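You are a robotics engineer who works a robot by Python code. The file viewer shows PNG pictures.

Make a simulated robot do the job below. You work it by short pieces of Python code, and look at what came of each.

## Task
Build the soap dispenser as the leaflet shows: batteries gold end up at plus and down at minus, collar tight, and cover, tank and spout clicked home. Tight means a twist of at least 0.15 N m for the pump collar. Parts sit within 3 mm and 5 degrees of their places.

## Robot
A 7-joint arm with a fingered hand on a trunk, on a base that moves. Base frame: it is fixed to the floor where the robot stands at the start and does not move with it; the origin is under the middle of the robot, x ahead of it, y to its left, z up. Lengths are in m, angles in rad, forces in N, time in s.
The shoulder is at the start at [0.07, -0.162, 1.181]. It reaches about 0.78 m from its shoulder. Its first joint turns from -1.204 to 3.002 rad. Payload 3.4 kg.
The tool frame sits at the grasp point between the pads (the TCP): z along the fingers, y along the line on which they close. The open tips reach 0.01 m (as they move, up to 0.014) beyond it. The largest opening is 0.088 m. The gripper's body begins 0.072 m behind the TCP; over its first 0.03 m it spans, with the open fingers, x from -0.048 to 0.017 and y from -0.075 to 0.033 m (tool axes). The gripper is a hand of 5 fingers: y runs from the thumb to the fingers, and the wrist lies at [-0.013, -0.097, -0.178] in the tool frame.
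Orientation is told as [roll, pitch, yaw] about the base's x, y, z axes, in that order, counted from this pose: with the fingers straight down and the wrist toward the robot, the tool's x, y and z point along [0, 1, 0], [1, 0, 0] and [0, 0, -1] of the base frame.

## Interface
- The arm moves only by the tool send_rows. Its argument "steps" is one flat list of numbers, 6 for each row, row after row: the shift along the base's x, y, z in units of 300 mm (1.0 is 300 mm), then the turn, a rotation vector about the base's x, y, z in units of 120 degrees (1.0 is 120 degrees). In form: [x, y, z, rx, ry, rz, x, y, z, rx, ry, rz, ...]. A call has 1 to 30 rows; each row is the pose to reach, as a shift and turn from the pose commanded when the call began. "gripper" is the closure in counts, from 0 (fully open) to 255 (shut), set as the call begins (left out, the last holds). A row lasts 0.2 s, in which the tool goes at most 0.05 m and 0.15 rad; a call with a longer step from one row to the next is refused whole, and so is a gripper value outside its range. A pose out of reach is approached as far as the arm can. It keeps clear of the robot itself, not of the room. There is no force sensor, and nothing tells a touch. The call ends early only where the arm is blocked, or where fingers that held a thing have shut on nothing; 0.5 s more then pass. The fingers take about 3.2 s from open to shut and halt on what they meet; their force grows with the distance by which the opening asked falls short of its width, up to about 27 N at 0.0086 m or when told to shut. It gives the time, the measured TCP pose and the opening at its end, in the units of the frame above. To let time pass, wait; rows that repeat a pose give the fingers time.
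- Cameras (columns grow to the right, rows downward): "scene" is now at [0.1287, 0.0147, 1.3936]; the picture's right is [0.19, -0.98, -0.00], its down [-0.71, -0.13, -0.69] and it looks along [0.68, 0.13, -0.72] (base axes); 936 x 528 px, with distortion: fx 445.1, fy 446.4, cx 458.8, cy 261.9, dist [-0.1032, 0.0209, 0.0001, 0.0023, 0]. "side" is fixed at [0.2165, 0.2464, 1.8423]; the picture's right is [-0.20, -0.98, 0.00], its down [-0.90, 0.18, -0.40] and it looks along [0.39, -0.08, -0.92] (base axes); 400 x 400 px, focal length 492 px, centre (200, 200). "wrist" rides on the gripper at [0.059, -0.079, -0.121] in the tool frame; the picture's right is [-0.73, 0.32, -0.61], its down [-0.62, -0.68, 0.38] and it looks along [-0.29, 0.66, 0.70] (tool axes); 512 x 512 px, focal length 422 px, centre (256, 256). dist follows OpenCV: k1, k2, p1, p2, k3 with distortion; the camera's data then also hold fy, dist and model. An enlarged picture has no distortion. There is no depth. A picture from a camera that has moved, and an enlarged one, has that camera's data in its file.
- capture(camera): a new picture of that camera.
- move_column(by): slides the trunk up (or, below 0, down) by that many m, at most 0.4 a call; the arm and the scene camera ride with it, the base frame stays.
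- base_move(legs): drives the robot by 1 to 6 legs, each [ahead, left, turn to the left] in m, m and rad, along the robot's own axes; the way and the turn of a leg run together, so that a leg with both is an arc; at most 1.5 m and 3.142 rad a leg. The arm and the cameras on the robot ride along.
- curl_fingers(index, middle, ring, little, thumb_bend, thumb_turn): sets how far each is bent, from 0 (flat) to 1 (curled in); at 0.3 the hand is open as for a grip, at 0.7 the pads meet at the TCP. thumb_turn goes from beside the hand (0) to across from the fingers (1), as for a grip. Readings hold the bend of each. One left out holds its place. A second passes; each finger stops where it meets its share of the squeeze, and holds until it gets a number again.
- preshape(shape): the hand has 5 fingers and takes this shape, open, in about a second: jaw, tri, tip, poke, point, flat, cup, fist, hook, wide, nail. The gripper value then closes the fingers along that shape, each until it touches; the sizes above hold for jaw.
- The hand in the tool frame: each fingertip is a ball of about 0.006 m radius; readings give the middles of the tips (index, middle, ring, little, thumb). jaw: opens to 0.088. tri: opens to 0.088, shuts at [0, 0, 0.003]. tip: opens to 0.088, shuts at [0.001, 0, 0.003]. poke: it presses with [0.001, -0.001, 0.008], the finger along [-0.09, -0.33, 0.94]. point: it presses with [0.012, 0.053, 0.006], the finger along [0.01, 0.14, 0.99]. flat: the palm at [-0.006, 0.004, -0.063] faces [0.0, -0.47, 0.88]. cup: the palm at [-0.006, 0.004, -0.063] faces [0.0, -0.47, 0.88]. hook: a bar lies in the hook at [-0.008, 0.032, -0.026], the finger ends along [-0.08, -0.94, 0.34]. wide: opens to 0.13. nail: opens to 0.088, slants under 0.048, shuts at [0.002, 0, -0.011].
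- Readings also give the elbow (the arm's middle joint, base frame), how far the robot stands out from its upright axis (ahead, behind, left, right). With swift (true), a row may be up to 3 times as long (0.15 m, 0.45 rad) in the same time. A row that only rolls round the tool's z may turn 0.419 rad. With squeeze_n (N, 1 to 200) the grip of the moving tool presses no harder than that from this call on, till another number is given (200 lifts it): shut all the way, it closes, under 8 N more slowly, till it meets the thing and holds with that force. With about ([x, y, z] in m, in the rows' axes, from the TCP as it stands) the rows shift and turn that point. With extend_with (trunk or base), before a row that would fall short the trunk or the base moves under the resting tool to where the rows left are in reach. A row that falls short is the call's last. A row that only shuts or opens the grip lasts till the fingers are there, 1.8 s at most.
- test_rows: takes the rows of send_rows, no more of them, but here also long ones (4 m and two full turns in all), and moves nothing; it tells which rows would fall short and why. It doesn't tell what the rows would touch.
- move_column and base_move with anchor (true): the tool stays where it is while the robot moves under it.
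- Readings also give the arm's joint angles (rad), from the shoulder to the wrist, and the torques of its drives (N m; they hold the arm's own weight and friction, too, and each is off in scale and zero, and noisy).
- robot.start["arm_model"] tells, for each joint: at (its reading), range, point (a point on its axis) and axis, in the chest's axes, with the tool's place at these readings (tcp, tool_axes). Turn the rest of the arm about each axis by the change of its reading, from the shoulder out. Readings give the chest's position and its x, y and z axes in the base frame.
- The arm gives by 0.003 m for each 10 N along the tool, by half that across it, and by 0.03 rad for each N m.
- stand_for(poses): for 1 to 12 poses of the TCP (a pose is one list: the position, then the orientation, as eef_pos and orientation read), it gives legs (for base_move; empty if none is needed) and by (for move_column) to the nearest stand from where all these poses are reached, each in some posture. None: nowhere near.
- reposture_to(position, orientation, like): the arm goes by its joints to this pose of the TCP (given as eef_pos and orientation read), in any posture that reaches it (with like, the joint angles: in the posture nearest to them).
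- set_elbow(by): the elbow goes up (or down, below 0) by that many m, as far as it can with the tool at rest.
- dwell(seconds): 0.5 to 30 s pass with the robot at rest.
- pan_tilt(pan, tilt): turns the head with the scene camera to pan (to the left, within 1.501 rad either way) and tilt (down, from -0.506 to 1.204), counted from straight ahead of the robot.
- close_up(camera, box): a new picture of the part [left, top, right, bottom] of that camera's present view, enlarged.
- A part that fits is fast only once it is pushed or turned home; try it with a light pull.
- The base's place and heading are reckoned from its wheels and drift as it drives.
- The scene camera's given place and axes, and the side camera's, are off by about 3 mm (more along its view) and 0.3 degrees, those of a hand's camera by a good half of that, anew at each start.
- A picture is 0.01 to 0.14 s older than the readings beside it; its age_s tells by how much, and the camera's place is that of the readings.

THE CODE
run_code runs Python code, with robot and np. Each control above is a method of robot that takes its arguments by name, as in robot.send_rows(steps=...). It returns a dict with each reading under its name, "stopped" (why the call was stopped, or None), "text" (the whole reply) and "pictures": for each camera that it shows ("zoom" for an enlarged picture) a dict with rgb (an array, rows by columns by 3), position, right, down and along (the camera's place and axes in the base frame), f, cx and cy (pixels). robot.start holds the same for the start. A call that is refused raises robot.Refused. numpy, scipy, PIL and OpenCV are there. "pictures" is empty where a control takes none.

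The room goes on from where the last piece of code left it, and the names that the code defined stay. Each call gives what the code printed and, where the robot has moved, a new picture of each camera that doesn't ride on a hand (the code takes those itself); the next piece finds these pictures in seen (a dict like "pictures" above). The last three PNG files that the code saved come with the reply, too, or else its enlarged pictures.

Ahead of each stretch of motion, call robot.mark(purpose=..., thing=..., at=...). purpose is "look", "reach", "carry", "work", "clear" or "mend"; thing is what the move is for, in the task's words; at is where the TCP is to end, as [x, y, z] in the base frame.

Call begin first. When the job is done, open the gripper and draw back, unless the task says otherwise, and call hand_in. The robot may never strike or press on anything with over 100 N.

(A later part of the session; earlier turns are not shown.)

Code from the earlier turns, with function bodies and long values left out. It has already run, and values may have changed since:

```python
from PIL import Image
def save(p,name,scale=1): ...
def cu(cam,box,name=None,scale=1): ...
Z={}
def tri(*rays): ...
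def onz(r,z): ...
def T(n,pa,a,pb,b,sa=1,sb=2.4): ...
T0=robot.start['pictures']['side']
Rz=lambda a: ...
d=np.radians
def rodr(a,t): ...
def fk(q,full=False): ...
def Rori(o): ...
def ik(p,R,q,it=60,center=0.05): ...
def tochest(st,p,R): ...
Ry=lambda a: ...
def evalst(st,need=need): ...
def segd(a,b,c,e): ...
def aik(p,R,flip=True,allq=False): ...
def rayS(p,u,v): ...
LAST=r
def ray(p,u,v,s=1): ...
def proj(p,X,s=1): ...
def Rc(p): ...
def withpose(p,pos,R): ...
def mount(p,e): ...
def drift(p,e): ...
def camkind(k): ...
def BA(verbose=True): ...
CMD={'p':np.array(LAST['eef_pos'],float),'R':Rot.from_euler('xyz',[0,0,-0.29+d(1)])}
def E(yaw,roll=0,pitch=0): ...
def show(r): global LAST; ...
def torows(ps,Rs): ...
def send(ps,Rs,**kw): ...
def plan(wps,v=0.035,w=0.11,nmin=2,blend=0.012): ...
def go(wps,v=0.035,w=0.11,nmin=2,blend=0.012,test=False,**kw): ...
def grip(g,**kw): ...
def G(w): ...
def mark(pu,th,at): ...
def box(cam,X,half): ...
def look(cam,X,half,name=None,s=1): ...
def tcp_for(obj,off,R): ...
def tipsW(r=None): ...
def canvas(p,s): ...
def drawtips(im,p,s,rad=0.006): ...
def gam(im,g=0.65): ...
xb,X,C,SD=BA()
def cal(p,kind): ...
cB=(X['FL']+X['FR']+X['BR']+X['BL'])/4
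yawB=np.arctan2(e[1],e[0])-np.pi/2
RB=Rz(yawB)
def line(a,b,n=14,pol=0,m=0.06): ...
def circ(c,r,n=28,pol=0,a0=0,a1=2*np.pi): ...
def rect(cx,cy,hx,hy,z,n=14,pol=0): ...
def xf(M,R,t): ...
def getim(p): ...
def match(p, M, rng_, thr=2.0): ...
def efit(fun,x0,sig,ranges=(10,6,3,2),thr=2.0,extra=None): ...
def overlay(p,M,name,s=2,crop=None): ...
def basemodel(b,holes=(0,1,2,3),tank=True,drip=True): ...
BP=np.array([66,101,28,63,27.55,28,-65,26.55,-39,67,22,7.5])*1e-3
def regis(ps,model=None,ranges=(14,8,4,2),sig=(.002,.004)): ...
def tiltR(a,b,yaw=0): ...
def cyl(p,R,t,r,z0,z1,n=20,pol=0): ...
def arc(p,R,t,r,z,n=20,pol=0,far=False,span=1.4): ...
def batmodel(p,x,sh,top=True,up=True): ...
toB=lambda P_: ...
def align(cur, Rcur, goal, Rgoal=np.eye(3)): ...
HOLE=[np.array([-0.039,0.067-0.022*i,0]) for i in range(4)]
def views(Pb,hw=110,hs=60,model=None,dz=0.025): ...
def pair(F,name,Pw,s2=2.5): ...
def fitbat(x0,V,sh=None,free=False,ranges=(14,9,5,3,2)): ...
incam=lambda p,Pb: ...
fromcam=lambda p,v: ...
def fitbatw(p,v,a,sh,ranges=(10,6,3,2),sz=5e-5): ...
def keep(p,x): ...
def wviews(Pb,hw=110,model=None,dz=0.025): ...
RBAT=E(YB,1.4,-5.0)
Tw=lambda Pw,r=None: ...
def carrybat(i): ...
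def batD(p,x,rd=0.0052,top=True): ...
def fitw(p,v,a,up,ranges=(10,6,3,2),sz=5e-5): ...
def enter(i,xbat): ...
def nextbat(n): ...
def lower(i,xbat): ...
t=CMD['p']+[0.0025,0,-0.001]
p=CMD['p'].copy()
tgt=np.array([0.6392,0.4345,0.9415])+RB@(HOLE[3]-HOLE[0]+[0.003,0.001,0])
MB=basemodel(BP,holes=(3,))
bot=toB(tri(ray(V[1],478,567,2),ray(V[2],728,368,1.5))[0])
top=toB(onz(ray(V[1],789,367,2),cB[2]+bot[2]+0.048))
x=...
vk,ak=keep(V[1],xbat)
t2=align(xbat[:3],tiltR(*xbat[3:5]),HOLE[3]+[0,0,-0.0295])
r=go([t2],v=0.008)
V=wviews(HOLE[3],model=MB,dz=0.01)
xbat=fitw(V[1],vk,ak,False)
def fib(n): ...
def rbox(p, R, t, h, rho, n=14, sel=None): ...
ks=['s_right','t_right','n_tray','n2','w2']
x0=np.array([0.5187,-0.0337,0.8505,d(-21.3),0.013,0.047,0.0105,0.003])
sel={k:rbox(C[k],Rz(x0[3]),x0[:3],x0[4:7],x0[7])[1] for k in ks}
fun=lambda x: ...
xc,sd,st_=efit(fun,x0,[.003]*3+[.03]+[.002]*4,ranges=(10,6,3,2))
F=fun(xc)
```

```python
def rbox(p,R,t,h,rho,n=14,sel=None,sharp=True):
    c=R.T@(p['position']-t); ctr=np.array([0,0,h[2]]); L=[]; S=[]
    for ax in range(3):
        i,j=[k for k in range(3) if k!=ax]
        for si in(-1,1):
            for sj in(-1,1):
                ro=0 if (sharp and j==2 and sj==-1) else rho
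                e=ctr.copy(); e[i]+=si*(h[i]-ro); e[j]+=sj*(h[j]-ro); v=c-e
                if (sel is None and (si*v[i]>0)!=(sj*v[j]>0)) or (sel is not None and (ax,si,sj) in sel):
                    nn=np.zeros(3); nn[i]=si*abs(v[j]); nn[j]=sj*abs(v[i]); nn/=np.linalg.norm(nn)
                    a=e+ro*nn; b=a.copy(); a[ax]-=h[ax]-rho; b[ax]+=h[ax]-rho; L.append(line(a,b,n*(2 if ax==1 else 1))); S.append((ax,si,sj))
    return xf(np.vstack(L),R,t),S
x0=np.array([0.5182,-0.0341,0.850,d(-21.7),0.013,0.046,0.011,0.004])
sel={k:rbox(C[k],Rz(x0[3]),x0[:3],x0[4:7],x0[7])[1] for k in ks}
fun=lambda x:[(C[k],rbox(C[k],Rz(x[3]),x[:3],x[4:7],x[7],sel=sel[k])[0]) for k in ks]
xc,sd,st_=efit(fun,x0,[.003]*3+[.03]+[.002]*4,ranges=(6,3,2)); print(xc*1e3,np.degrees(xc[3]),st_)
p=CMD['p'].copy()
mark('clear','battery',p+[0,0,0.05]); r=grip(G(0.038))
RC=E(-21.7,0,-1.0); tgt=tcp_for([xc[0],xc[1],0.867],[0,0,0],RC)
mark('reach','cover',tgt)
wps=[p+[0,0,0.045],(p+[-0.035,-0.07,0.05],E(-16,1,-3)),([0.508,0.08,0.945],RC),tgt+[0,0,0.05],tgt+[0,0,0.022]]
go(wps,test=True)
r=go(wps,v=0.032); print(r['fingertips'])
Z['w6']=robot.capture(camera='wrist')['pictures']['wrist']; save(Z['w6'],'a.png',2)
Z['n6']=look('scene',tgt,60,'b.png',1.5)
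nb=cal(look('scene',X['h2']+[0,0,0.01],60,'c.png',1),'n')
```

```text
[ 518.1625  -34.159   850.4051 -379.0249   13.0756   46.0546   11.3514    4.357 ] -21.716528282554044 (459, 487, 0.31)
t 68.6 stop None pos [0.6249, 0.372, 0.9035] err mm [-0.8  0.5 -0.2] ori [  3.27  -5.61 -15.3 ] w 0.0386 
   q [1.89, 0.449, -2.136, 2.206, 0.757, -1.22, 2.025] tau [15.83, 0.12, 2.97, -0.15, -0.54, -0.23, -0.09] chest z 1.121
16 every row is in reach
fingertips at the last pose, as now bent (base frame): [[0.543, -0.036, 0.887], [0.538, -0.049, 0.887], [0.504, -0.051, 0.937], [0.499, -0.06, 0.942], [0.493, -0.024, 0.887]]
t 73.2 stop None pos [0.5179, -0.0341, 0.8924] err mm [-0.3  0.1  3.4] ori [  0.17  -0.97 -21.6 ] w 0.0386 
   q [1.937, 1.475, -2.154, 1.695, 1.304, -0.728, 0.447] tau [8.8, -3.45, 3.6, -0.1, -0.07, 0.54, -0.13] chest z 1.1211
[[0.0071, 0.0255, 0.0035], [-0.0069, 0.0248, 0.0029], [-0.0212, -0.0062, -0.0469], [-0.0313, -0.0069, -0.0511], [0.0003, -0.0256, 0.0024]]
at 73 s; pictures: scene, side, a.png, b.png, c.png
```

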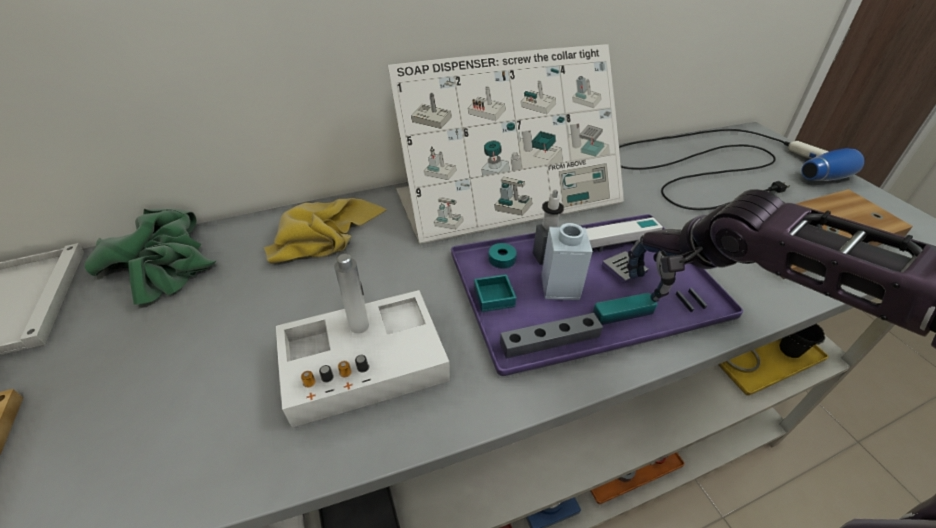

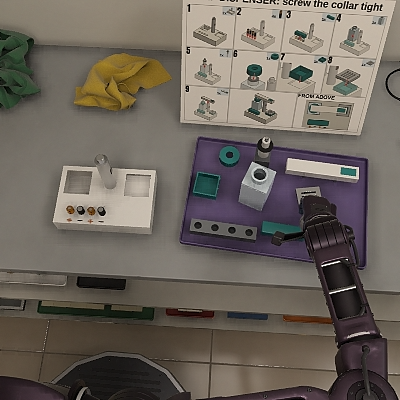

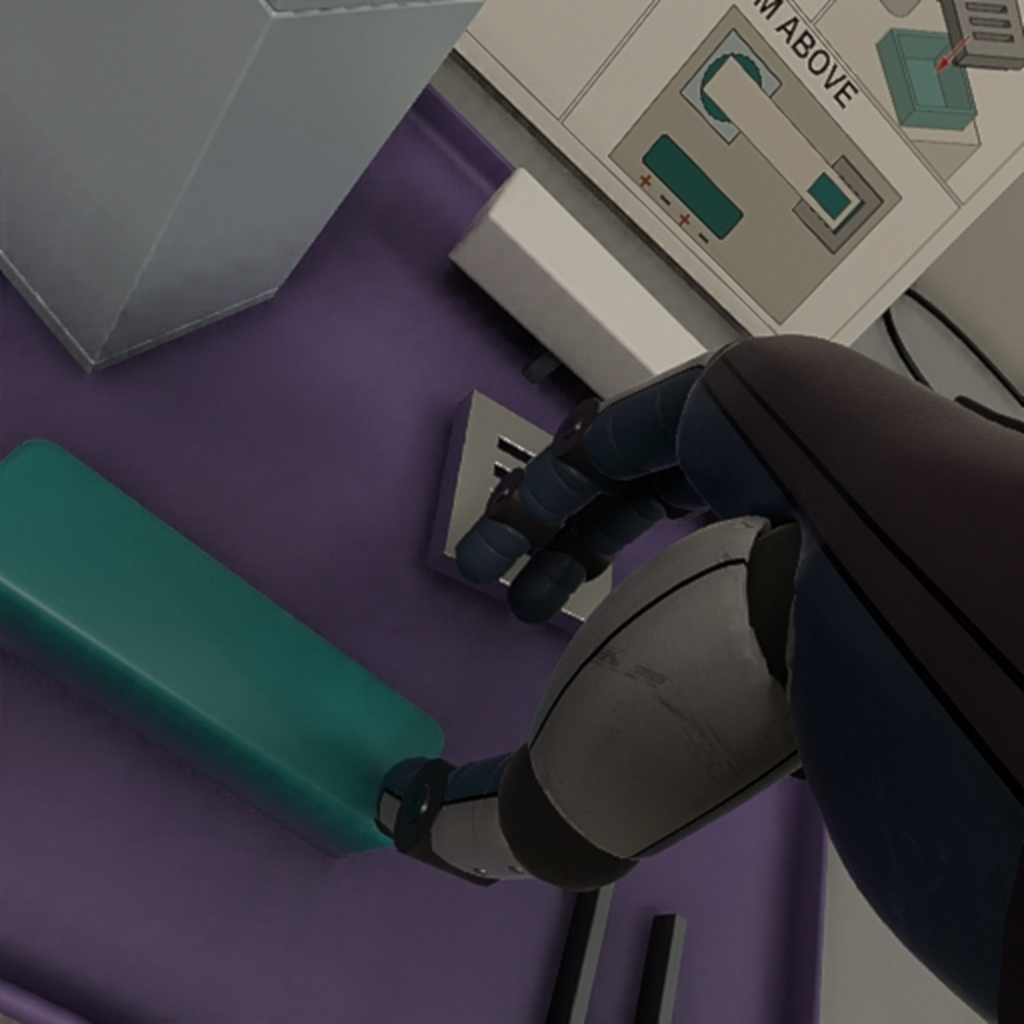

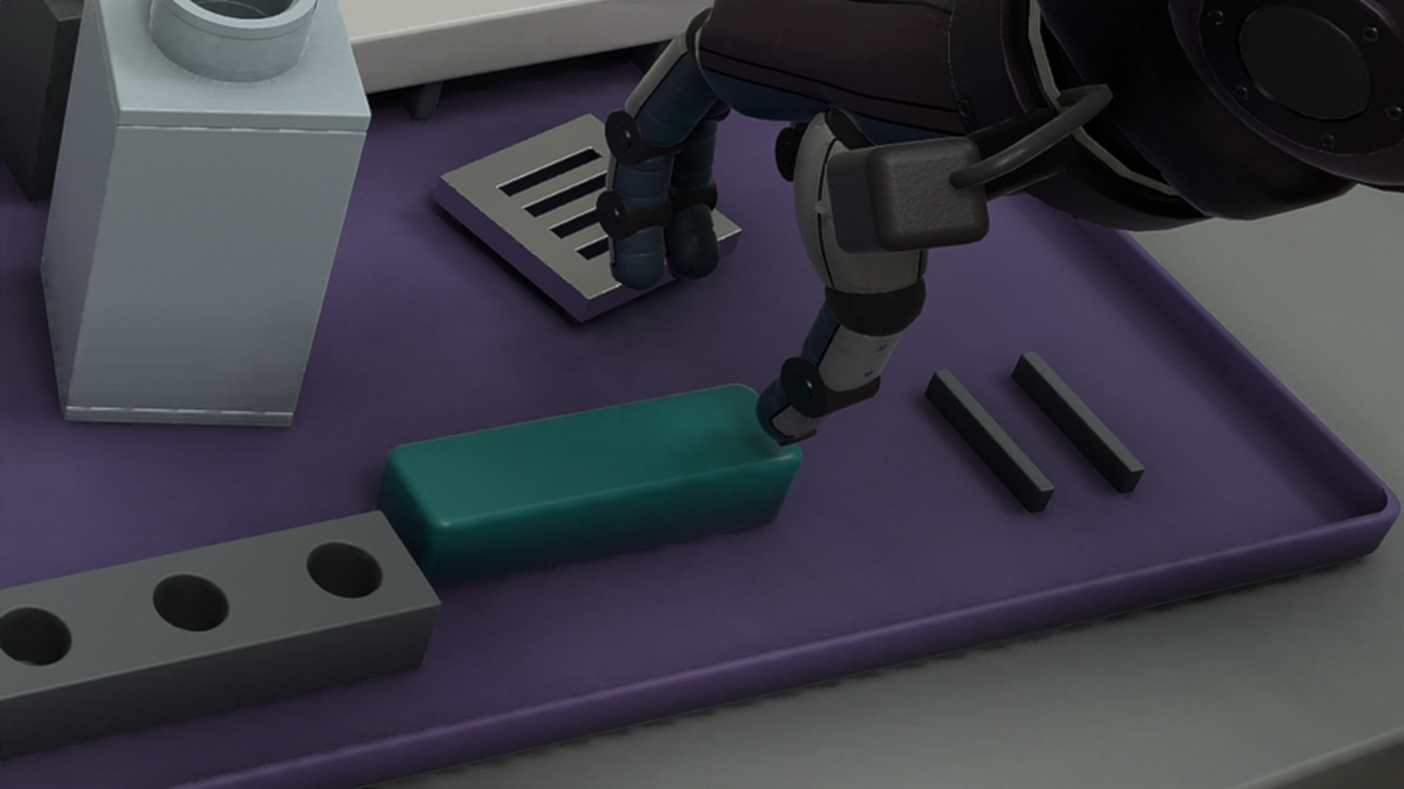

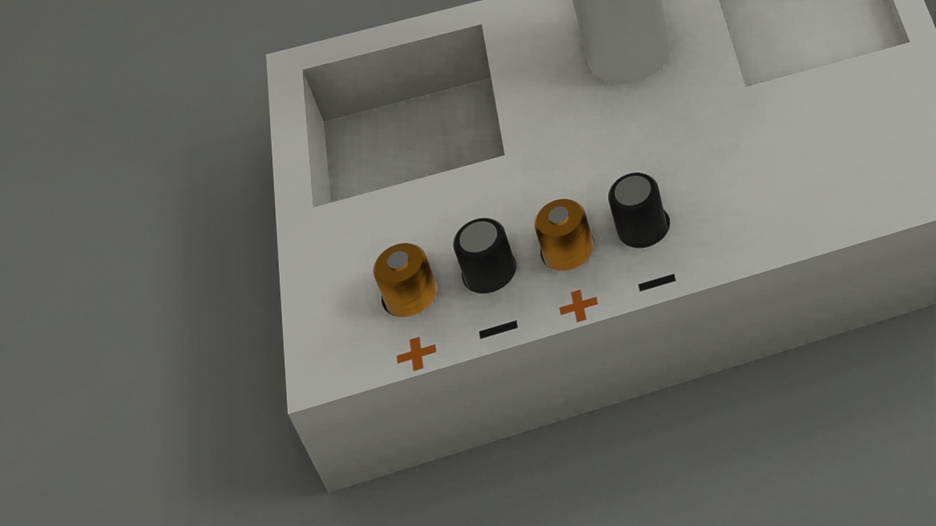

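```python
print(r['text'])
a=gam(canvas(cal(Z['n6'],'n'),1.5)); n6=cal(Z['n6'],'n'); w6=cal(Z['w6'],'w')
for n,uv in dict(kFL=(118,109),kFR=(371,117),kFLb=(65,420),kFRb=(291,425),gFL=(587,299),gBL=(440,177),gBR=(589,113),gFR=(742,230),rFR=(441,602),rBR=(380,510)).items(): print(n,np.round(proj(n6,X[n],1.5)[0]-uv,1),end='; ')
for n,uv in dict(kFRb=(91,373),gBL=(475,389),gFL=(443,555)).items(): print(n,np.round(proj(w6,X[n],2)[0]-uv,1),end='; ')
HC=xc[4:7].copy(); RHO=xc[7]
c0=onz(ray(n6,594,453,1.5),0.873); print(c0)
x0=np.r_[c0[:2],0.8504,d(-21.7)]
sel=[rbox(p,Rz(x0[3]),x0[:3],HC,RHO)[1] for p in (n6,w6)]
fun=lambda x:[(p,rbox(p,Rz(x[3]),x[:3],HC,RHO,sel=s)[0]) for p,s in zip((n6,w6),sel)]
xc2,sd,st_=efit(fun,x0,[.003]*3+[.05],ranges=(14,8,4,2)); print(xc2*1e3,np.degrees(xc2[3]),st_)
overlay(*fun(xc2)[0],'a.png',1.5)
A=np.asarray(T0['rgb'],float);B=np.asarray(seen['side']['rgb'],float)
Image.fromarray(np.hstack([A,B,np.clip(np.abs(A-B)*3,0,255)]).astype(np.uint8)).resize((1560,520)).save('b.png')
STN=(0.182,0.5235,-0.288,1.1205)
for pp,yy in [((0.59,0.30,0.953),-16),((0.55,0.19,0.95),-19),((0.52,0.11,0.947),-21),((0.508,0.08,0.945),-21.7),((0.512,0.03,0.933),-21.7),((0.518,-0.02,0.92),-21.7)]:
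    m,Q,EL=aik(*tochest(STN,pp,Rori([0,d(-1),d(yy)])),allq=True)
    print(pp); print(np.round(Q[(m>-0.4)][:,:6],2))
```

```text
time: 73.2
eef_pos: [0.5179, -0.0341, 0.8924]
orientation: [0.003, -0.017, -0.377]
gripper_width: 0.0386
shape: tri
bend: [0.53, 0.53, 0.95, 0.96, 0.52, 1.0]
fingertips: [[0.0071, 0.0255, 0.0035], [-0.0069, 0.0248, 0.0029], [-0.0212, -0.0062, -0.0469], [-0.0313, -0.0069, -0.0511], [0.0003, -0.0256, 0.0024]]
joint angles: [1.937, 1.475, -2.154, 1.695, 1.304, -0.728, 0.447]
joint torques: [8.8, -3.45, 3.6, -0.1, -0.07, 0.54, -0.13]
elbow: [0.1694, 0.0412, 1.1266]
joints allow a turn about the tool's z of: [1.571, -1.396]
trunk travel left (down, up): [-0.607, 0.333]
robot x, y, heading: [0.1816, 0.5259, -0.29]
stands out: [0.535, 0.261, 0.261, 0.53]
chest position: [0.1812, 0.5213, 1.1211]
chest axes: [[0.9587, -0.2843, -0.0003], [0.2843, 0.9587, 0.0025], [-0.0005, -0.0025, 1.0]]
head pan, tilt: [-0.328, 0.719]
kFL [-0.1  0.9]; kFR [-2.7 -1.4]; kFLb [-2.5  0.9]; kFRb [-2.   0.4]; gFL [-0.2  1. ]; gBL [-1.4  0.5]; gBR [-0.5  1.1]; gFR [-2.3  0.1]; rFR [-1.8  0.7]; rBR [-0.9  1.3]; kFRb [1.6 4.9]; gBL [-4.   3.3]; gFL [-1.8 -0.4]; [0.5174 0.0079 0.873 ]
[ 518.6452    4.6588  849.6186 -378.4316] -21.682532277988 (111, 145, 0.35)
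(0.59, 0.3, 0.953)
[[ 2.58  0.02 -2.92  2.29  0.54 -0.42]
 [ 2.56  0.09 -2.87  2.29  0.66 -0.47]
 [ 2.54  0.16 -2.82  2.29  0.75 -0.52]
 [ 2.52  0.23 -2.77  2.29  0.83 -0.58]
 [ 2.49  0.3  -2.71  2.29  0.88 -0.65]
 [ 2.45  0.37 -2.66  2.29  0.92 -0.71]
 [ 2.41  0.43 -2.59  2.29  0.95 -0.78]
 [ 2.37  0.49 -2.53  2.29  0.97 -0.85]
 [ 2.32  0.55 -2.45  2.29  0.99 -0.92]
 [ 2.26  0.6  -2.37  2.29  1.   -0.99]
 [ 2.19  0.65 -2.29  2.29  1.   -1.06]
 [ 2.12  0.7  -2.19  2.29  1.   -1.13]
 [ 2.04  0.74 -2.09  2.29  1.   -1.2 ]
 [ 1.95  0.77 -1.98  2.29  0.99 -1.27]
 [ 1.85  0.8  -1.87  2.29  0.98 -1.34]
 [ 1.75  0.82 -1.74  2.29  0.97 -1.41]
 [ 1.64  0.82 -1.62  2.29  0.95 -1.48]
 [ 1.53  0.82 -1.49  2.29  0.93 -1.55]
 [ 1.43  0.81 -1.37  2.29  0.9  -1.61]
 [ 1.33  0.79 -1.25  2.29  0.88 -1.68]
 [ 1.23  0.77 -1.13  2.29  0.84 -1.74]
 [ 1.14  0.73 -1.03  2.29  0.81 -1.81]]
(0.55, 0.19, 0.95)
[[ 2.6   0.72 -2.93  2.32  0.84 -0.64]
 [ 2.57  0.79 -2.86  2.32  0.89 -0.71]
 [ 2.54  0.86 -2.79  2.32  0.92 -0.77]
 [ 2.49  0.93 -2.71  2.32  0.95 -0.84]
 [ 2.43  0.99 -2.61  2.32  0.97 -0.91]
 [ 2.35  1.06 -2.5   2.32  0.98 -0.98]
 [ 2.25  1.11 -2.36  2.32  0.99 -1.05]
 [ 2.12  1.16 -2.19  2.32  0.99 -1.12]
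 [ 1.95  1.2  -1.99  2.32  0.99 -1.19]
 [ 1.75  1.22 -1.76  2.32  0.98 -1.26]
 [ 1.54  1.22 -1.51  2.32  0.97 -1.33]
 [ 1.33  1.21 -1.27  2.32  0.96 -1.4 ]
 [ 1.15  1.18 -1.05  2.32  0.94 -1.47]
 [ 1.    1.14 -0.87  2.32  0.92 -1.54]
 [ 0.88  1.09 -0.71  2.32  0.9  -1.61]
 [ 0.79  1.03 -0.59  2.32  0.88 -1.67]
 [ 0.72  0.96 -0.48  2.32  0.85 -1.73]
 [ 0.67  0.9  -0.39  2.32  0.81 -1.8 ]]
(0.52, 0.11, 0.947)
[[ 2.74  1.2  -2.95  2.22  1.05 -0.81]
 [ 2.69  1.27 -2.85  2.22  1.06 -0.88]
 [ 2.6   1.33 -2.71  2.22  1.06 -0.95]
 [ 2.41  1.4  -2.49  2.22  1.06 -1.03]
 [ 2.05  1.44 -2.07  2.22  1.06 -1.1 ]
 [ 1.44  1.46 -1.43  2.22  1.05 -1.17]
 [ 0.93  1.43 -0.86  2.22  1.04 -1.24]
 [ 0.65  1.37 -0.54  2.22  1.02 -1.31]
 [ 0.52  1.31 -0.36  2.22  1.01 -1.38]
 [ 0.44  1.24 -0.24  2.22  0.99 -1.45]
 [ 0.4   1.17 -0.16  2.22  0.96 -1.52]
 [ 0.38  1.1  -0.09  2.22  0.94 -1.59]
 [ 0.37  1.02 -0.03  2.22  0.91 -1.65]]
(0.508, 0.08, 0.945)
[[ 2.83  1.41 -2.94  2.17  1.11 -0.94]
 [ 2.66  1.48 -2.72  2.17  1.1  -1.01]
 [ 1.87  1.53 -1.88  2.17  1.09 -1.08]
 [ 0.64  1.5  -0.6   2.17  1.08 -1.15]
 [ 0.35  1.43 -0.26  2.17  1.07 -1.23]
 [ 0.27  1.36 -0.13  2.17  1.05 -1.3 ]
 [ 0.25  1.29 -0.05  2.17  1.03 -1.37]]
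(0.512, 0.03, 0.933)
[[ 2.78  1.46 -2.91  1.98  1.19 -0.86]
 [ 2.45  1.52 -2.53  1.98  1.18 -0.93]
 [ 0.86  1.53 -0.88  1.98  1.16 -1.01]
 [ 0.32  1.47 -0.29  1.98  1.14 -1.08]
 [ 0.22  1.41 -0.13  1.98  1.12 -1.15]
 [ 0.19  1.34 -0.04  1.98  1.09 -1.22]]
(0.518, -0.02, 0.92)
[[ 2.68  1.36 -2.94  1.77  1.37 -0.66]
 [ 2.58  1.42 -2.78  1.77  1.34 -0.73]
 [ 2.32  1.48 -2.47  1.77  1.31 -0.8 ]
 [ 1.6   1.51 -1.69  1.77  1.28 -0.87]
 [ 0.76  1.49 -0.79  1.77  1.25 -0.94]
 [ 0.44  1.44 -0.41  1.77  1.21 -1.01]
 [ 0.32  1.38 -0.23  1.77  1.18 -1.08]
 [ 0.27  1.32 -0.12  1.77  1.14 -1.14]
 [ 0.26  1.25 -0.04  1.77  1.11 -1.21]]
at 73 s; pictures: a.png, b.png
```

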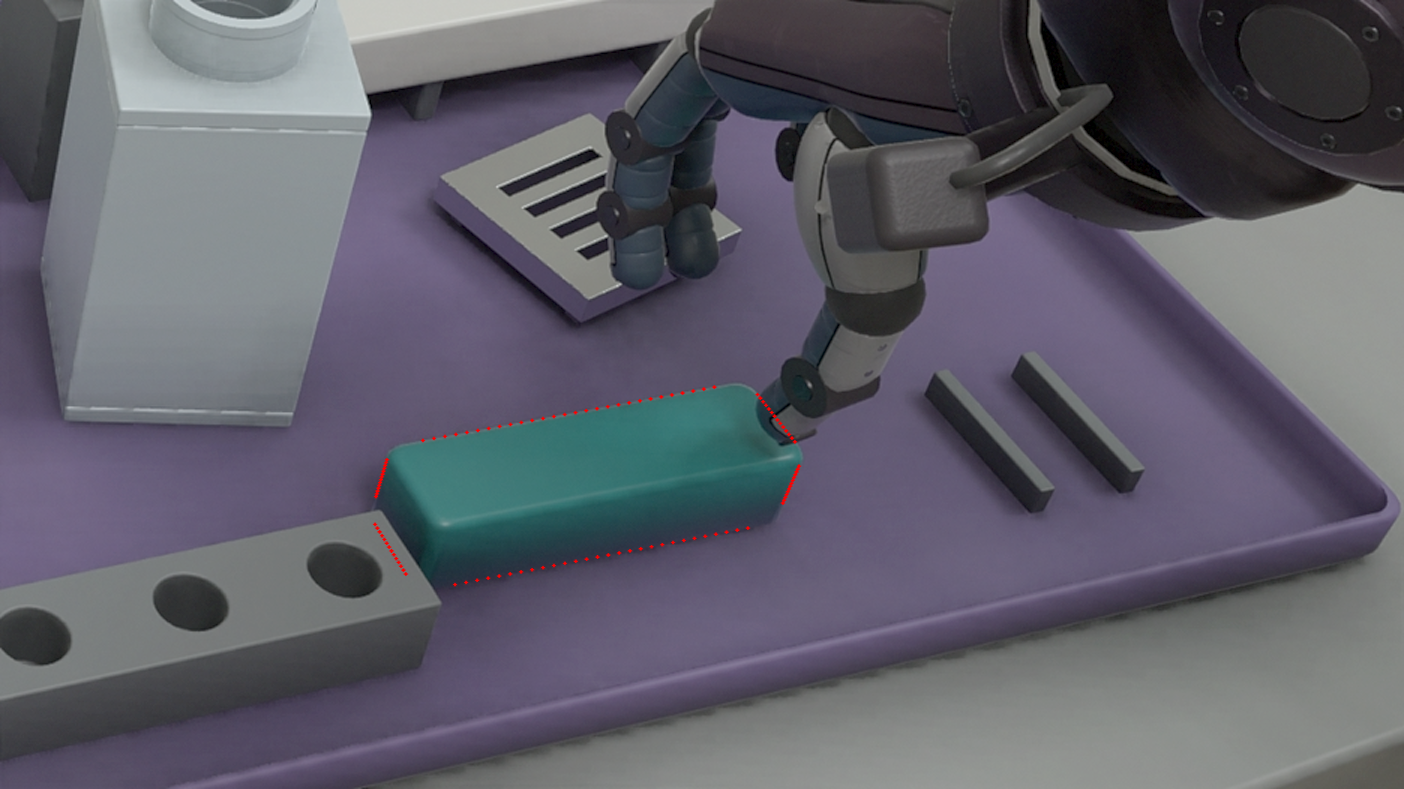

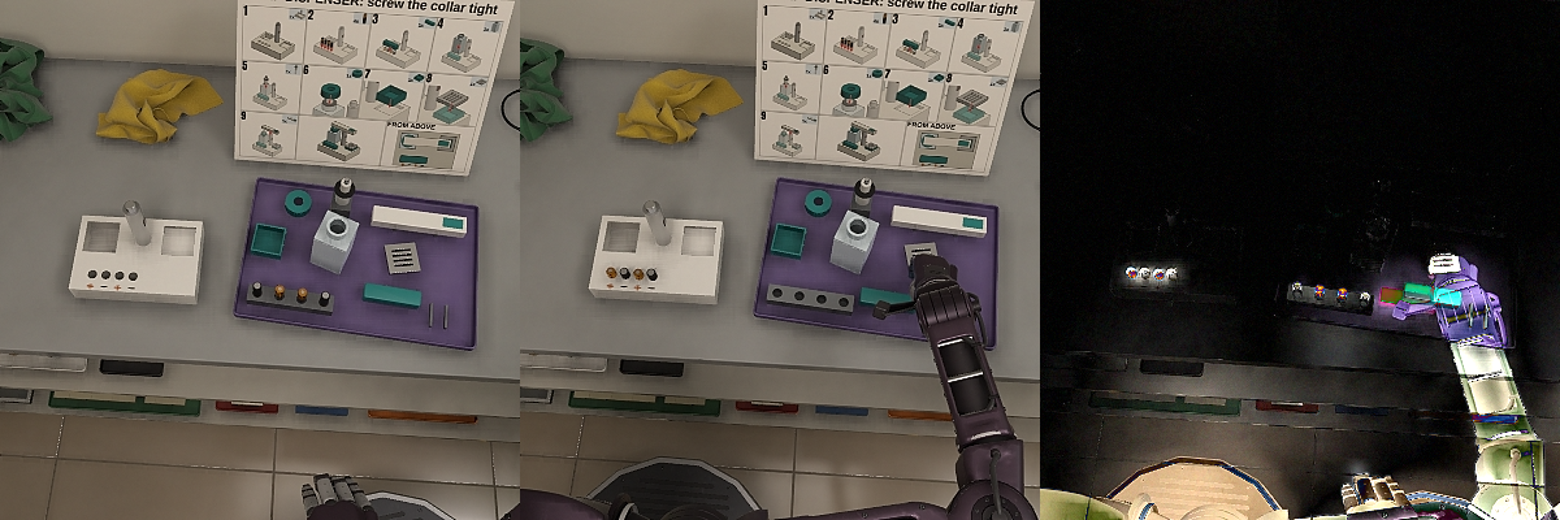

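```python
tgt=np.array([xc2[0],xc2[1],0.8655])
mark('reach','cover',tgt)
r=go([tgt+[0,0,0.026],tgt],v=0.015,blend=0.004); print(r['fingertips'])
w7=cal(robot.capture(camera='wrist')['pictures']['wrist'],'w'); n7=cal(look('scene',tgt,60),'n')
x0=xc2.copy(); sel=[rbox(p,Rz(x0[3]),x0[:3],HC,RHO)[1] for p in (n7,w7)]
fun=lambda x:[(p,rbox(p,Rz(x[3]),x[:3],HC,RHO,sel=s)[0]) for p,s in zip((n7,w7),sel)]
xc3,sd,st_=efit(fun,x0,[.003]*3+[.05],ranges=(8,4,2)); print(xc3*1e3,np.degrees(xc3[3]),st_,'in tool',Tw(xc3[:3])*1e3)
overlay(*fun(xc3)[0],'a.png',1.5); overlay(*fun(xc3)[1],'b.png',2)
```

```text
t 74.7 stop None pos [0.5189, 0.006, 0.8669] err mm [0.3 1.3 1.4] ori [  0.17  -0.97 -21.6 ] w 0.0386 
   q [1.862, 1.473, -2.159, 1.841, 1.087, -0.71, 0.705] tau [8.86, -2.45, 3.44, 0.31, -0.21, 0.49, -0.06] chest z 1.1211
[[0.0071, 0.0255, 0.0035], [-0.0069, 0.0248, 0.0029], [-0.0212, -0.0062, -0.0469], [-0.0313, -0.0069, -0.0511], [0.0003, -0.0256, 0.0024]]
[ 519.269     3.5068  848.2257 -383.4024] -21.967341384692595 (92, 140, 0.44) in tool [-2.2384  0.9433 18.6864]
at 75 s; pictures: scene, side, a.png, b.png
```

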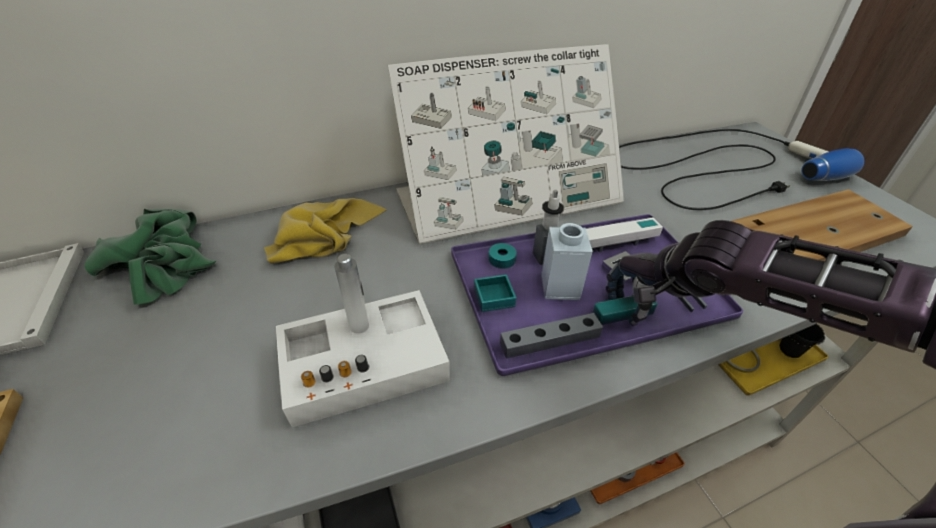

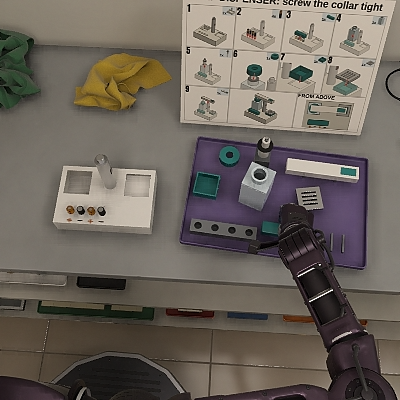

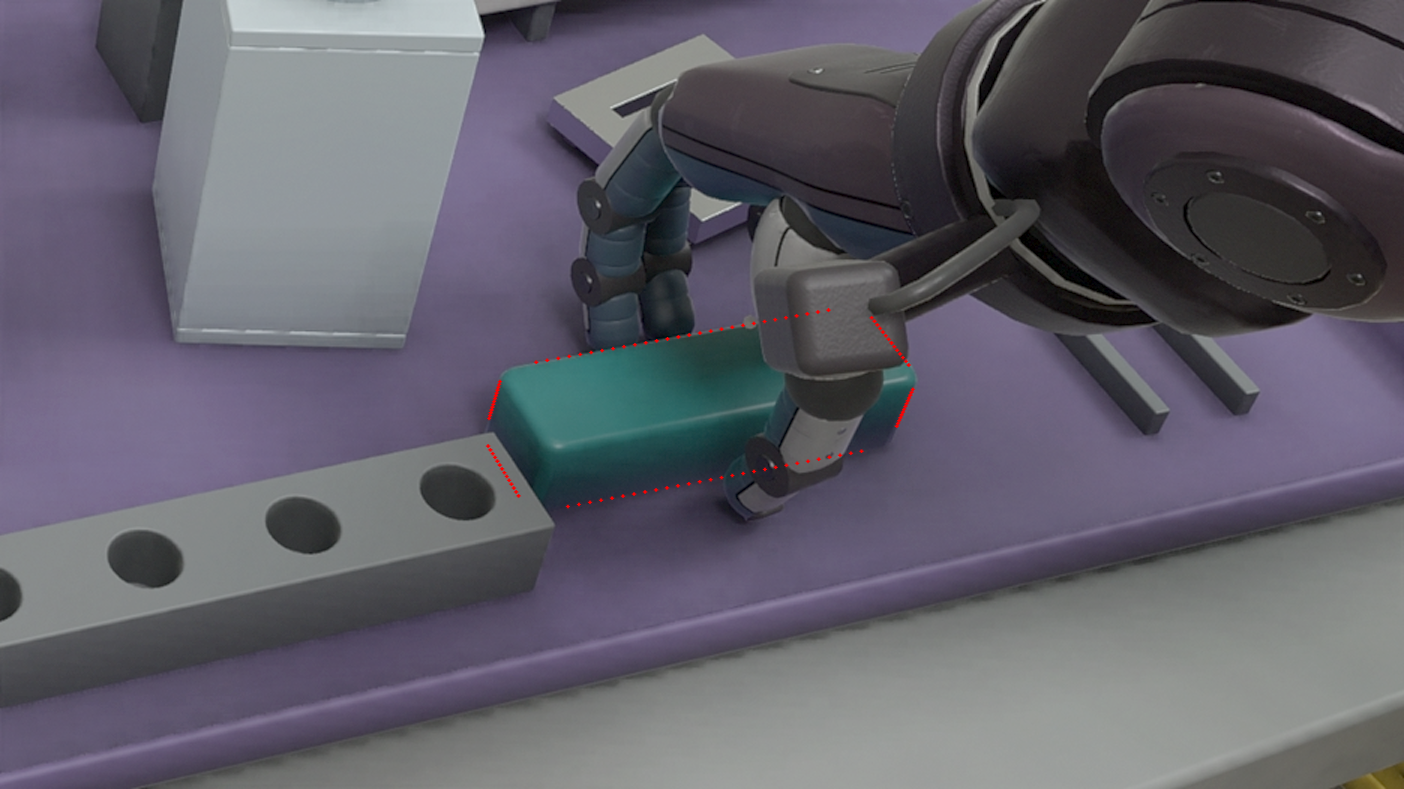

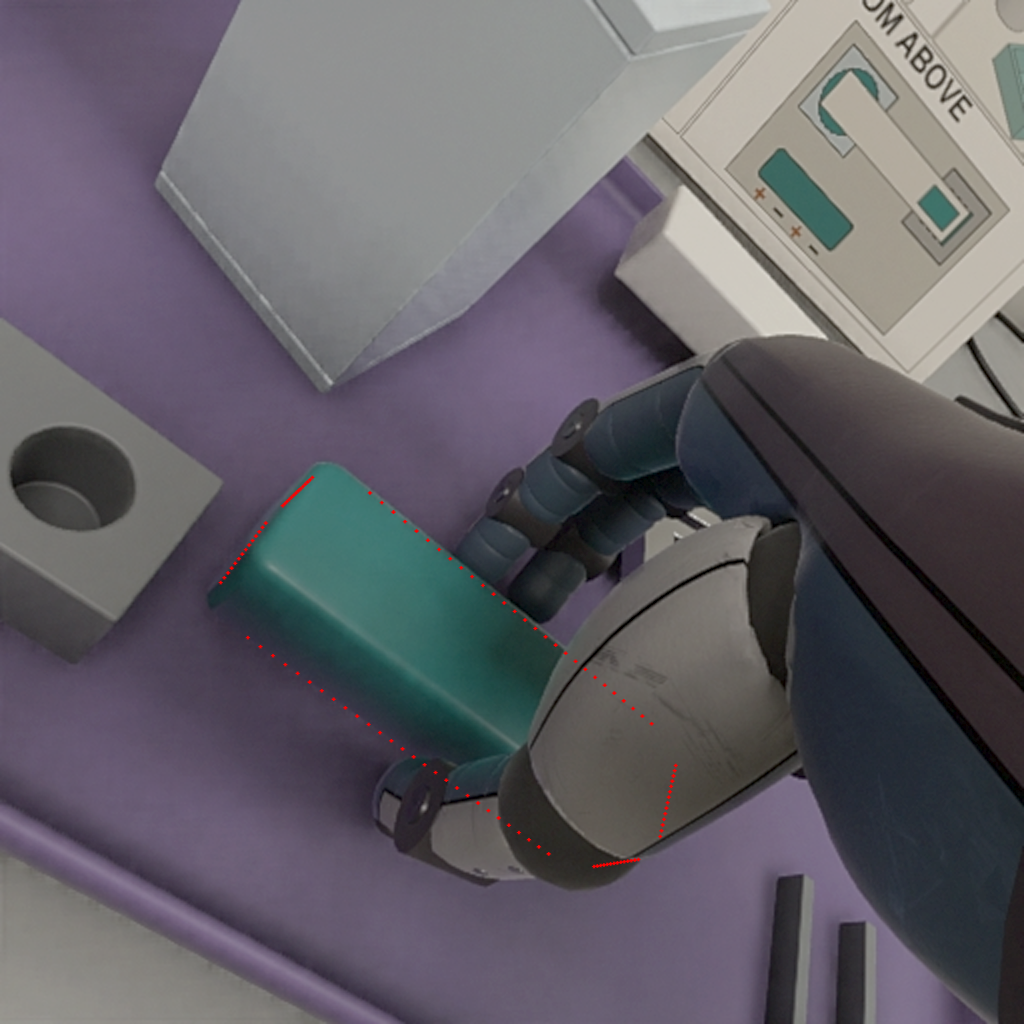

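```python
r=grip(255,squeeze_n=15); print(r['fingertips'])
assert r['fingertips'][0][1]-r['fingertips'][4][1]>0.028
COV=np.array([-0.039,0.034,0]); YB=np.degrees(yawB); RC2=E(YB,0,-1)
p=CMD['p'].copy(); tgt=tcp_for(cB+RB@COV+[0,0,0.025],[-0.002,0,0.018],RC2)+[0.001,0,0]
mark('carry','cover',tgt)
r=go([p+[-0.003,0,0.05],[0.512,0.08,0.94],(tgt+[-0.025,-0.07,0.02],RC2),tgt+[0,0,0.018],tgt],v=0.028); print(r['fingertips'])
MB=basemodel(BP,holes=())
V=views(COV,hw=160,hs=70,model=MB); save(V[1],'a.png',2); save(V[2],'b.png',1.5)
```

```text
t 76.2 stop None pos [0.5185, 0.0063, 0.8664] err mm [-0.1  1.6  0.9] ori [  0.17  -0.97 -21.6 ] w 0.0219 
   q [1.862, 1.473, -2.161, 1.843, 1.084, -0.71, 0.709] tau [8.88, -2.35, 3.53, 0.34, -0.19, 0.47, -0.05] chest z 1.1211
[[0.007, 0.0152, 0.003], [-0.0076, 0.0158, 0.0036], [-0.0209, -0.006, -0.0497], [-0.0302, -0.0063, -0.0552], [0.0009, -0.0181, 0.0023]]
t 81.2 stop None pos [0.635, 0.406, 0.931] err mm [-1.3  0.5  1.2] ori [  0.23  -1.09 -15.24] w 0.0211 
   q [1.981, 0.304, -2.08, 2.084, 1.033, -1.197, 1.929] tau [15.39, 0.87, 2.92, -0.52, -0.57, -0.28, -0.03] chest z 1.1215
[[0.0074, 0.0144, 0.0032], [-0.007, 0.0161, 0.0028], [-0.0197, -0.0032, -0.0547], [-0.0307, -0.0049, -0.0594], [-0.0017, -0.0178, 0.0025]]
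regis [-0.6  0.   0.6  3.3 -0.7  1.5] (239, 253, 0.19)
regis [-0.2  0.8  1.7  0.1 -0.4  1. ] (141, 151, 0.14)
at 81 s; pictures: scene, side, a.png, b.png
```

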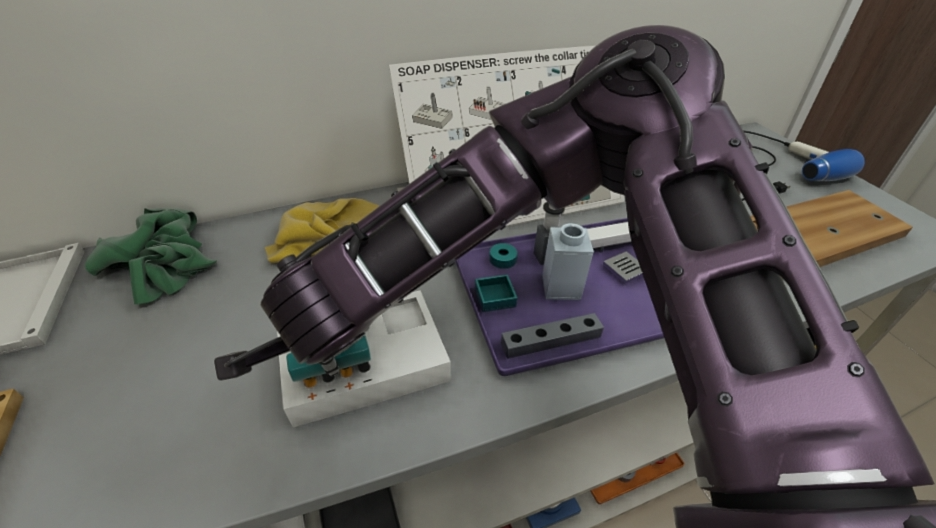

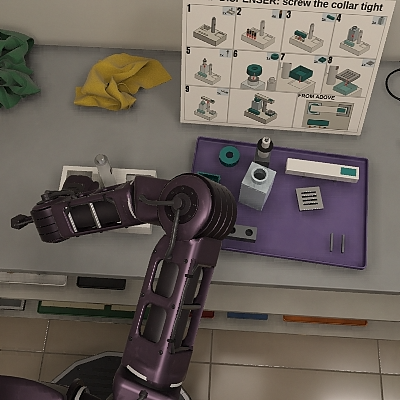

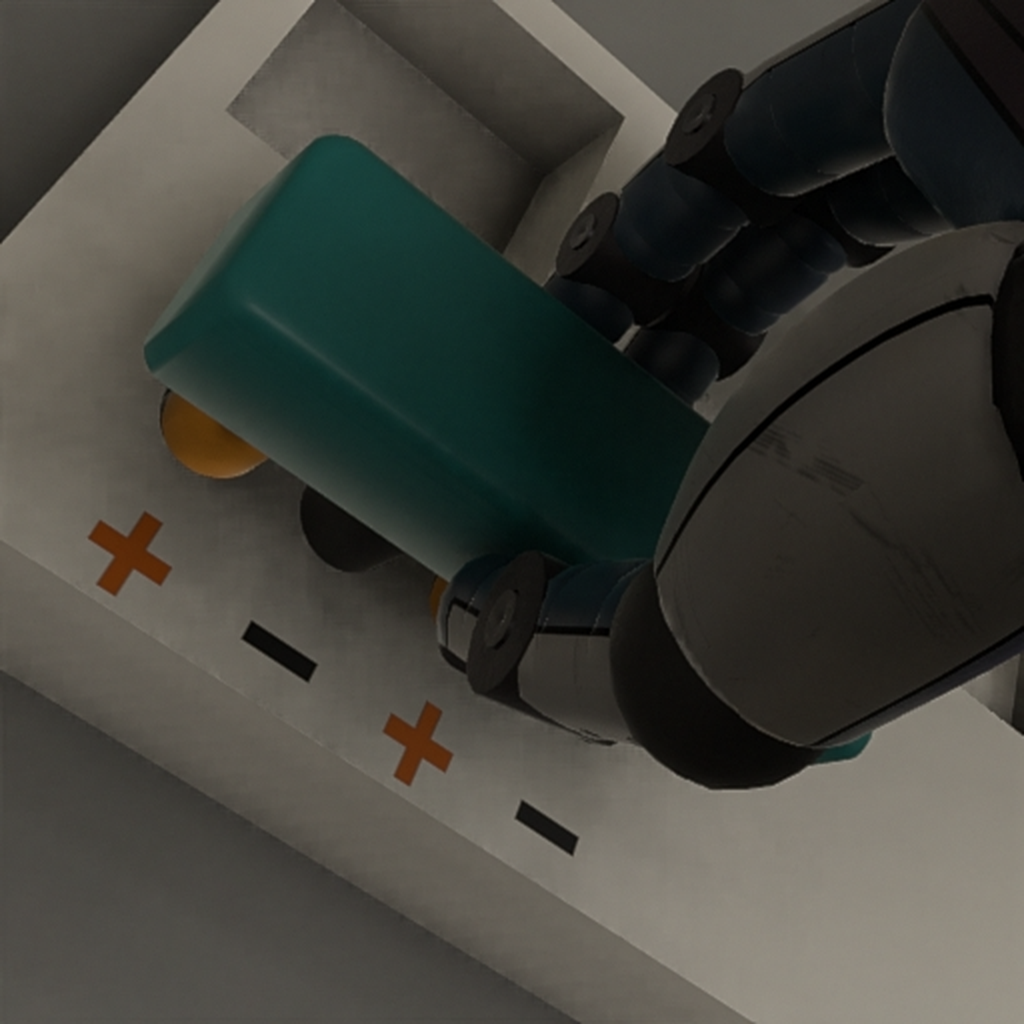

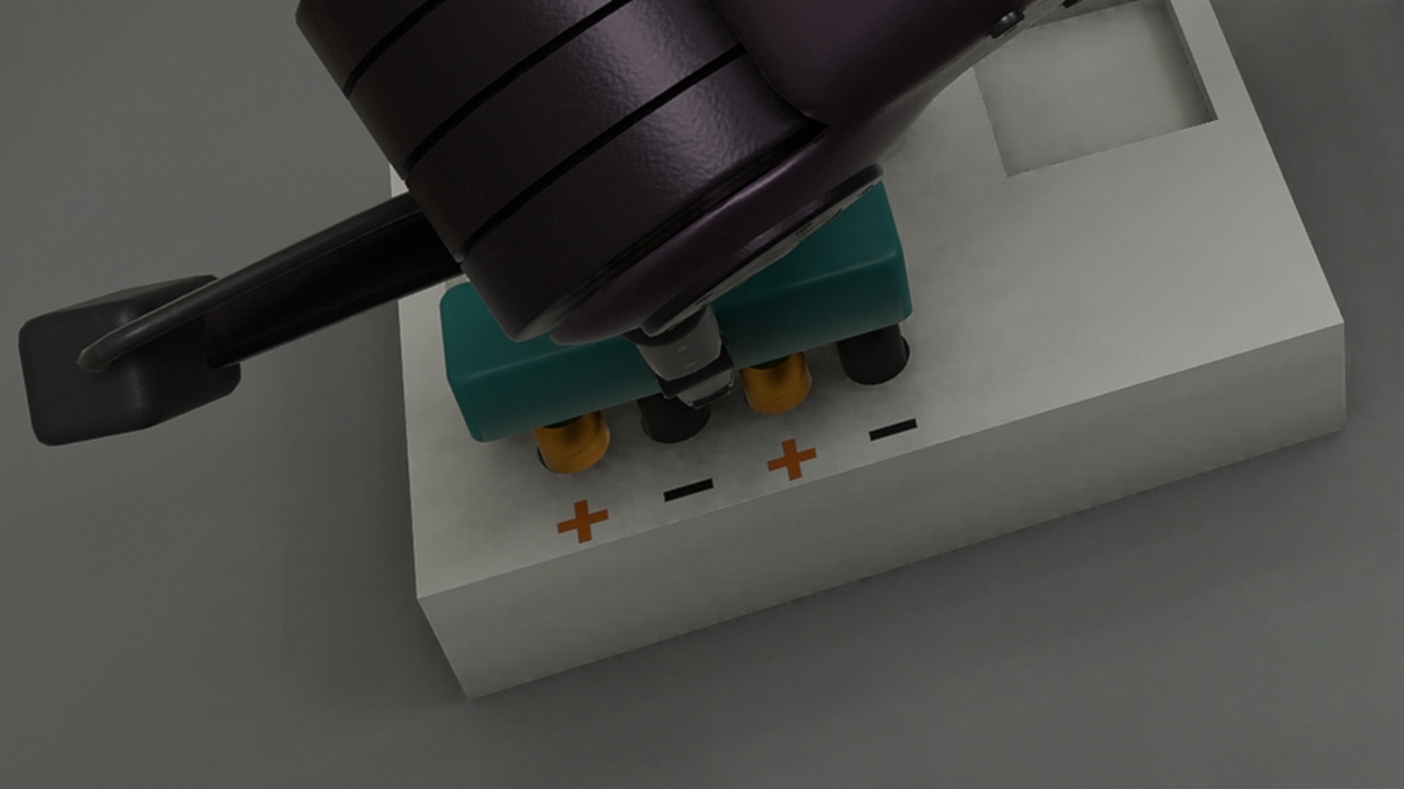

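```python
def fitbox(x0,ps,h,rho,sharp=True,ranges=(20,14,8,4,2),free=0,sig=(.003,.06),name='a.png',mask=None):
    RR=lambda x:RB@tiltR(x[3],x[4],x[5]); tt=lambda x:cB+RB@x[:3]
    x=np.r_[x0,h,rho]
    for rep in range(2):
        sel=[rbox(p,RR(x),tt(x),h,rho,sharp=sharp)[1] for p in ps]
        f0=lambda x:[(p,rbox(p,RR(x),tt(x),x[6:9],x[9],20,sel=s,sharp=sharp)[0]) for p,s in zip(ps,sel)]
        ms=[mask(p,M) if mask else np.ones(len(M),bool) for p,M in f0(x)]
        fun=lambda x:[(p,M[m]) for (p,M),m in zip(f0(x),ms)]
        x,sd,st_=efit(fun,np.r_[x[:6],h,rho],[sig[0]]*3+[sig[1]]*3+[free or 1e-6]*4,ranges=ranges if rep==0 else ranges[-3:])
    print('pos',np.round(x[:3]*1e3,2),'deg',np.round(np.degrees(x[3:6]),2),'shape',np.round(x[6:]*1e3,2),'sd',np.round(sd[:6]*1e3,2),st_)
    F=fun(x)
    if len(F)>1: pair(F,name,tt(x),1.7)
    else: overlay(*F[0],name,2)
    return x
from scipy.ndimage import maximum_filter
def tealmask(p,M,k=15):
    im=getim(p); t=maximum_filter((im[...,1]>im[...,0]*1.25+3)&(im[...,1]>im[...,2]-2),k); u=proj(p,M[:,:3]); H,W_=t.shape
    return t[np.clip(u[:,1].round().astype(int),0,H-1),np.clip(u[:,0].round().astype(int),0,W_-1)]
x=fitbox(np.r_[COV+[-0.001,0.001,0.026],0,0,0],V[1:],HC,RHO,mask=tealmask)
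x=fitbox(x[:6],V[1:],HC,RHO,ranges=(5,3,2),free=0.0004,mask=tealmask)
print(toB(LAST['eef_pos'])*1e3)
```

```text
pos [-39.38  36.94  26.73] deg [ 0.77 -0.57  1.1 ] shape [13.08 46.05 11.35  4.36] sd [ 0.22  0.05  0.14  4.67 15.86  3.32] (135, 152, 0.29)
pos [-39.42  37.07  26.82] deg [ 0.79 -1.15  0.99] shape [12.98 45.93 11.38  4.39] sd [ 0.24  0.06  0.28  4.71 17.16  3.42] (162, 169, 0.27)
[-39.6966  36.3825  44.1964]
at 81 s; pictures: a.png
```

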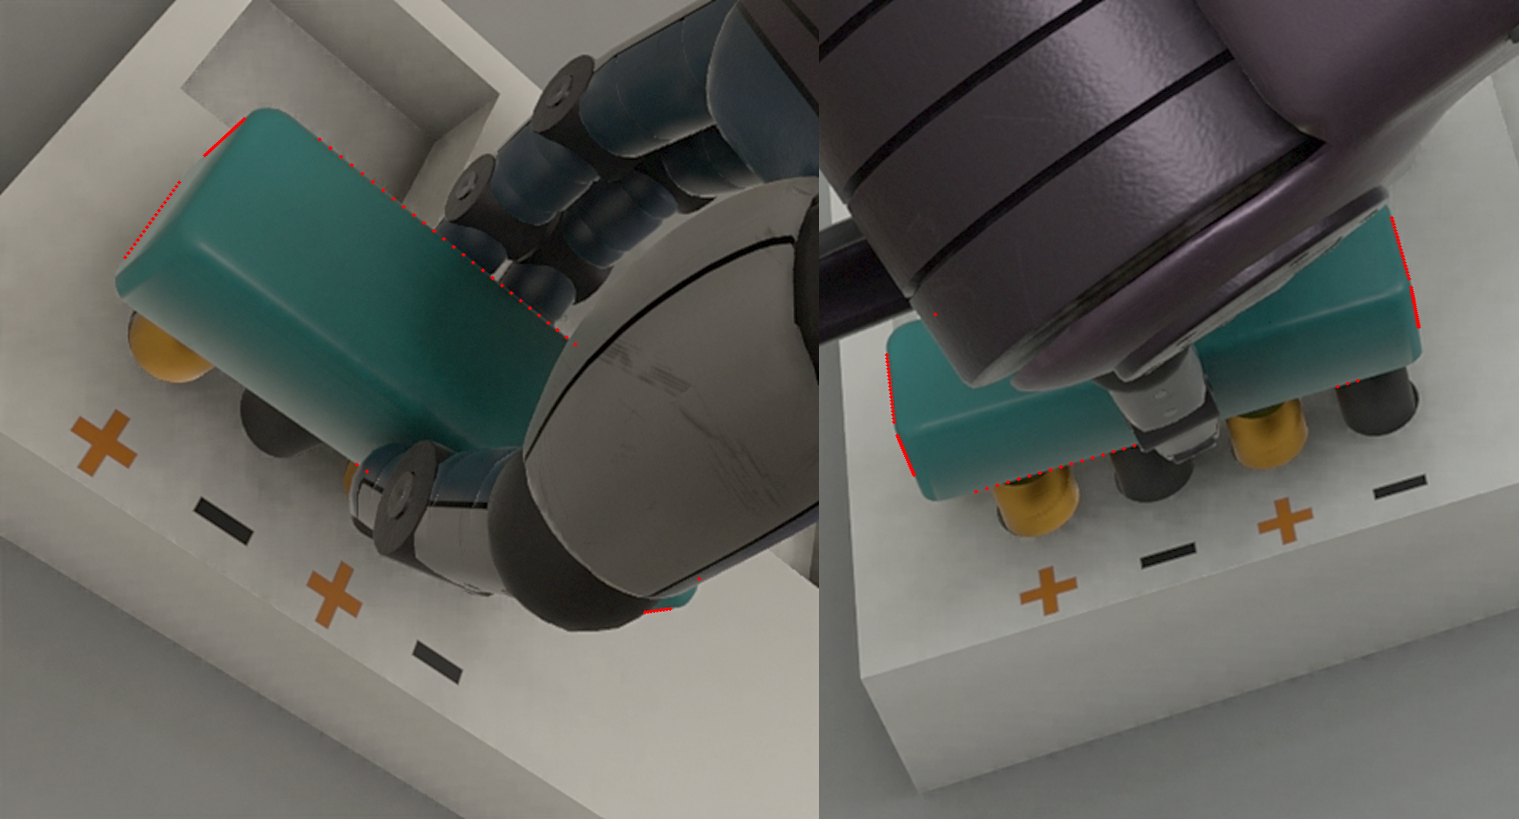

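```python
HC=np.array([0.013,0.046,0.01135])
tm=lambda p,M:tealmask(p,M,45)
x=fitbox(x[:6],V[1:],HC,RHO,ranges=(5,3,2),mask=tm)
def force(ref,r=None):
    r=r or LAST; q=np.array(r['joint angles']); pp,RR,pts,ax=fk(q,True)
    J=np.r_[np.cross(ax,pp-pts).T,ax.T]; dt=np.array(r['joint torques'])-np.array(ref['joint torques'])
    w=1/np.array([.6,.5,.25,.25,.1,.1,.06]); Rb=Rz(r['robot x, y, heading'][2])
    F=np.linalg.lstsq(J[:3].T*w[:,None],-dt*w,rcond=None)[0]
    print('force on hand (dispenser axes) N',np.round(RB.T@Rb@F,1)); return RB.T@Rb@F
REF=LAST
Rx=lambda x:tiltR(x[3],x[4],x[5])
t1=align(x[:3],Rx(x),COV+[0,0,0.019]); t2=align(x[:3],Rx(x),COV+[0,0,0.011])
mark('carry','cover',t2[0]); r=go([t1,t2],v=0.004,blend=0); print(r['fingertips']); force(REF)
V=views(COV,hw=160,hs=70,model=MB); x=fitbox(np.r_[COV+[0,0,0.0115],0,0,0],V[1:],HC,RHO,ranges=(10,6,3,2),mask=tm)
```

```text
pos [-39.5   36.95  26.66] deg [0.34 0.1  0.72] shape [13.   46.   11.35  4.36] sd [ 0.11  0.04  0.1   3.33 10.48  2.37] (199, 208, 0.32)
t 82.6 stop None pos [0.6334, 0.403, 0.9152] err mm [-2.6  0.3  1.1] ori [ -0.29  -1.26 -15.7 ] w 0.0211 
   q [1.944, 0.298, -2.101, 2.082, 0.988, -1.21, 1.955] tau [16.04, 0.57, 2.99, -0.43, -0.58, -0.21, -0.08] chest z 1.1215
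[[0.0074, 0.0144, 0.0032], [-0.007, 0.0161, 0.0028], [-0.0197, -0.0032, -0.0547], [-0.0307, -0.0049, -0.0594], [-0.0017, -0.0178, 0.0025]]
force on hand (dispenser axes) N [ 0.4 -0.1 -0.5]
regis [-2.   1.7  1.6  3.1 -0.1  1.3] (212, 230, 0.26)
regis [-0.1  0.9  1.7  0.3 -0.6  1.2] (126, 141, 0.21)
pos [-38.54  32.95  11.25] deg [-0.31 -0.32  0.2 ] shape [13.   46.   11.35  4.36] sd [ 0.12  0.04  0.1   3.41 11.29  2.48] (196, 214, 0.34)
at 83 s; pictures: scene, side, a.png
```

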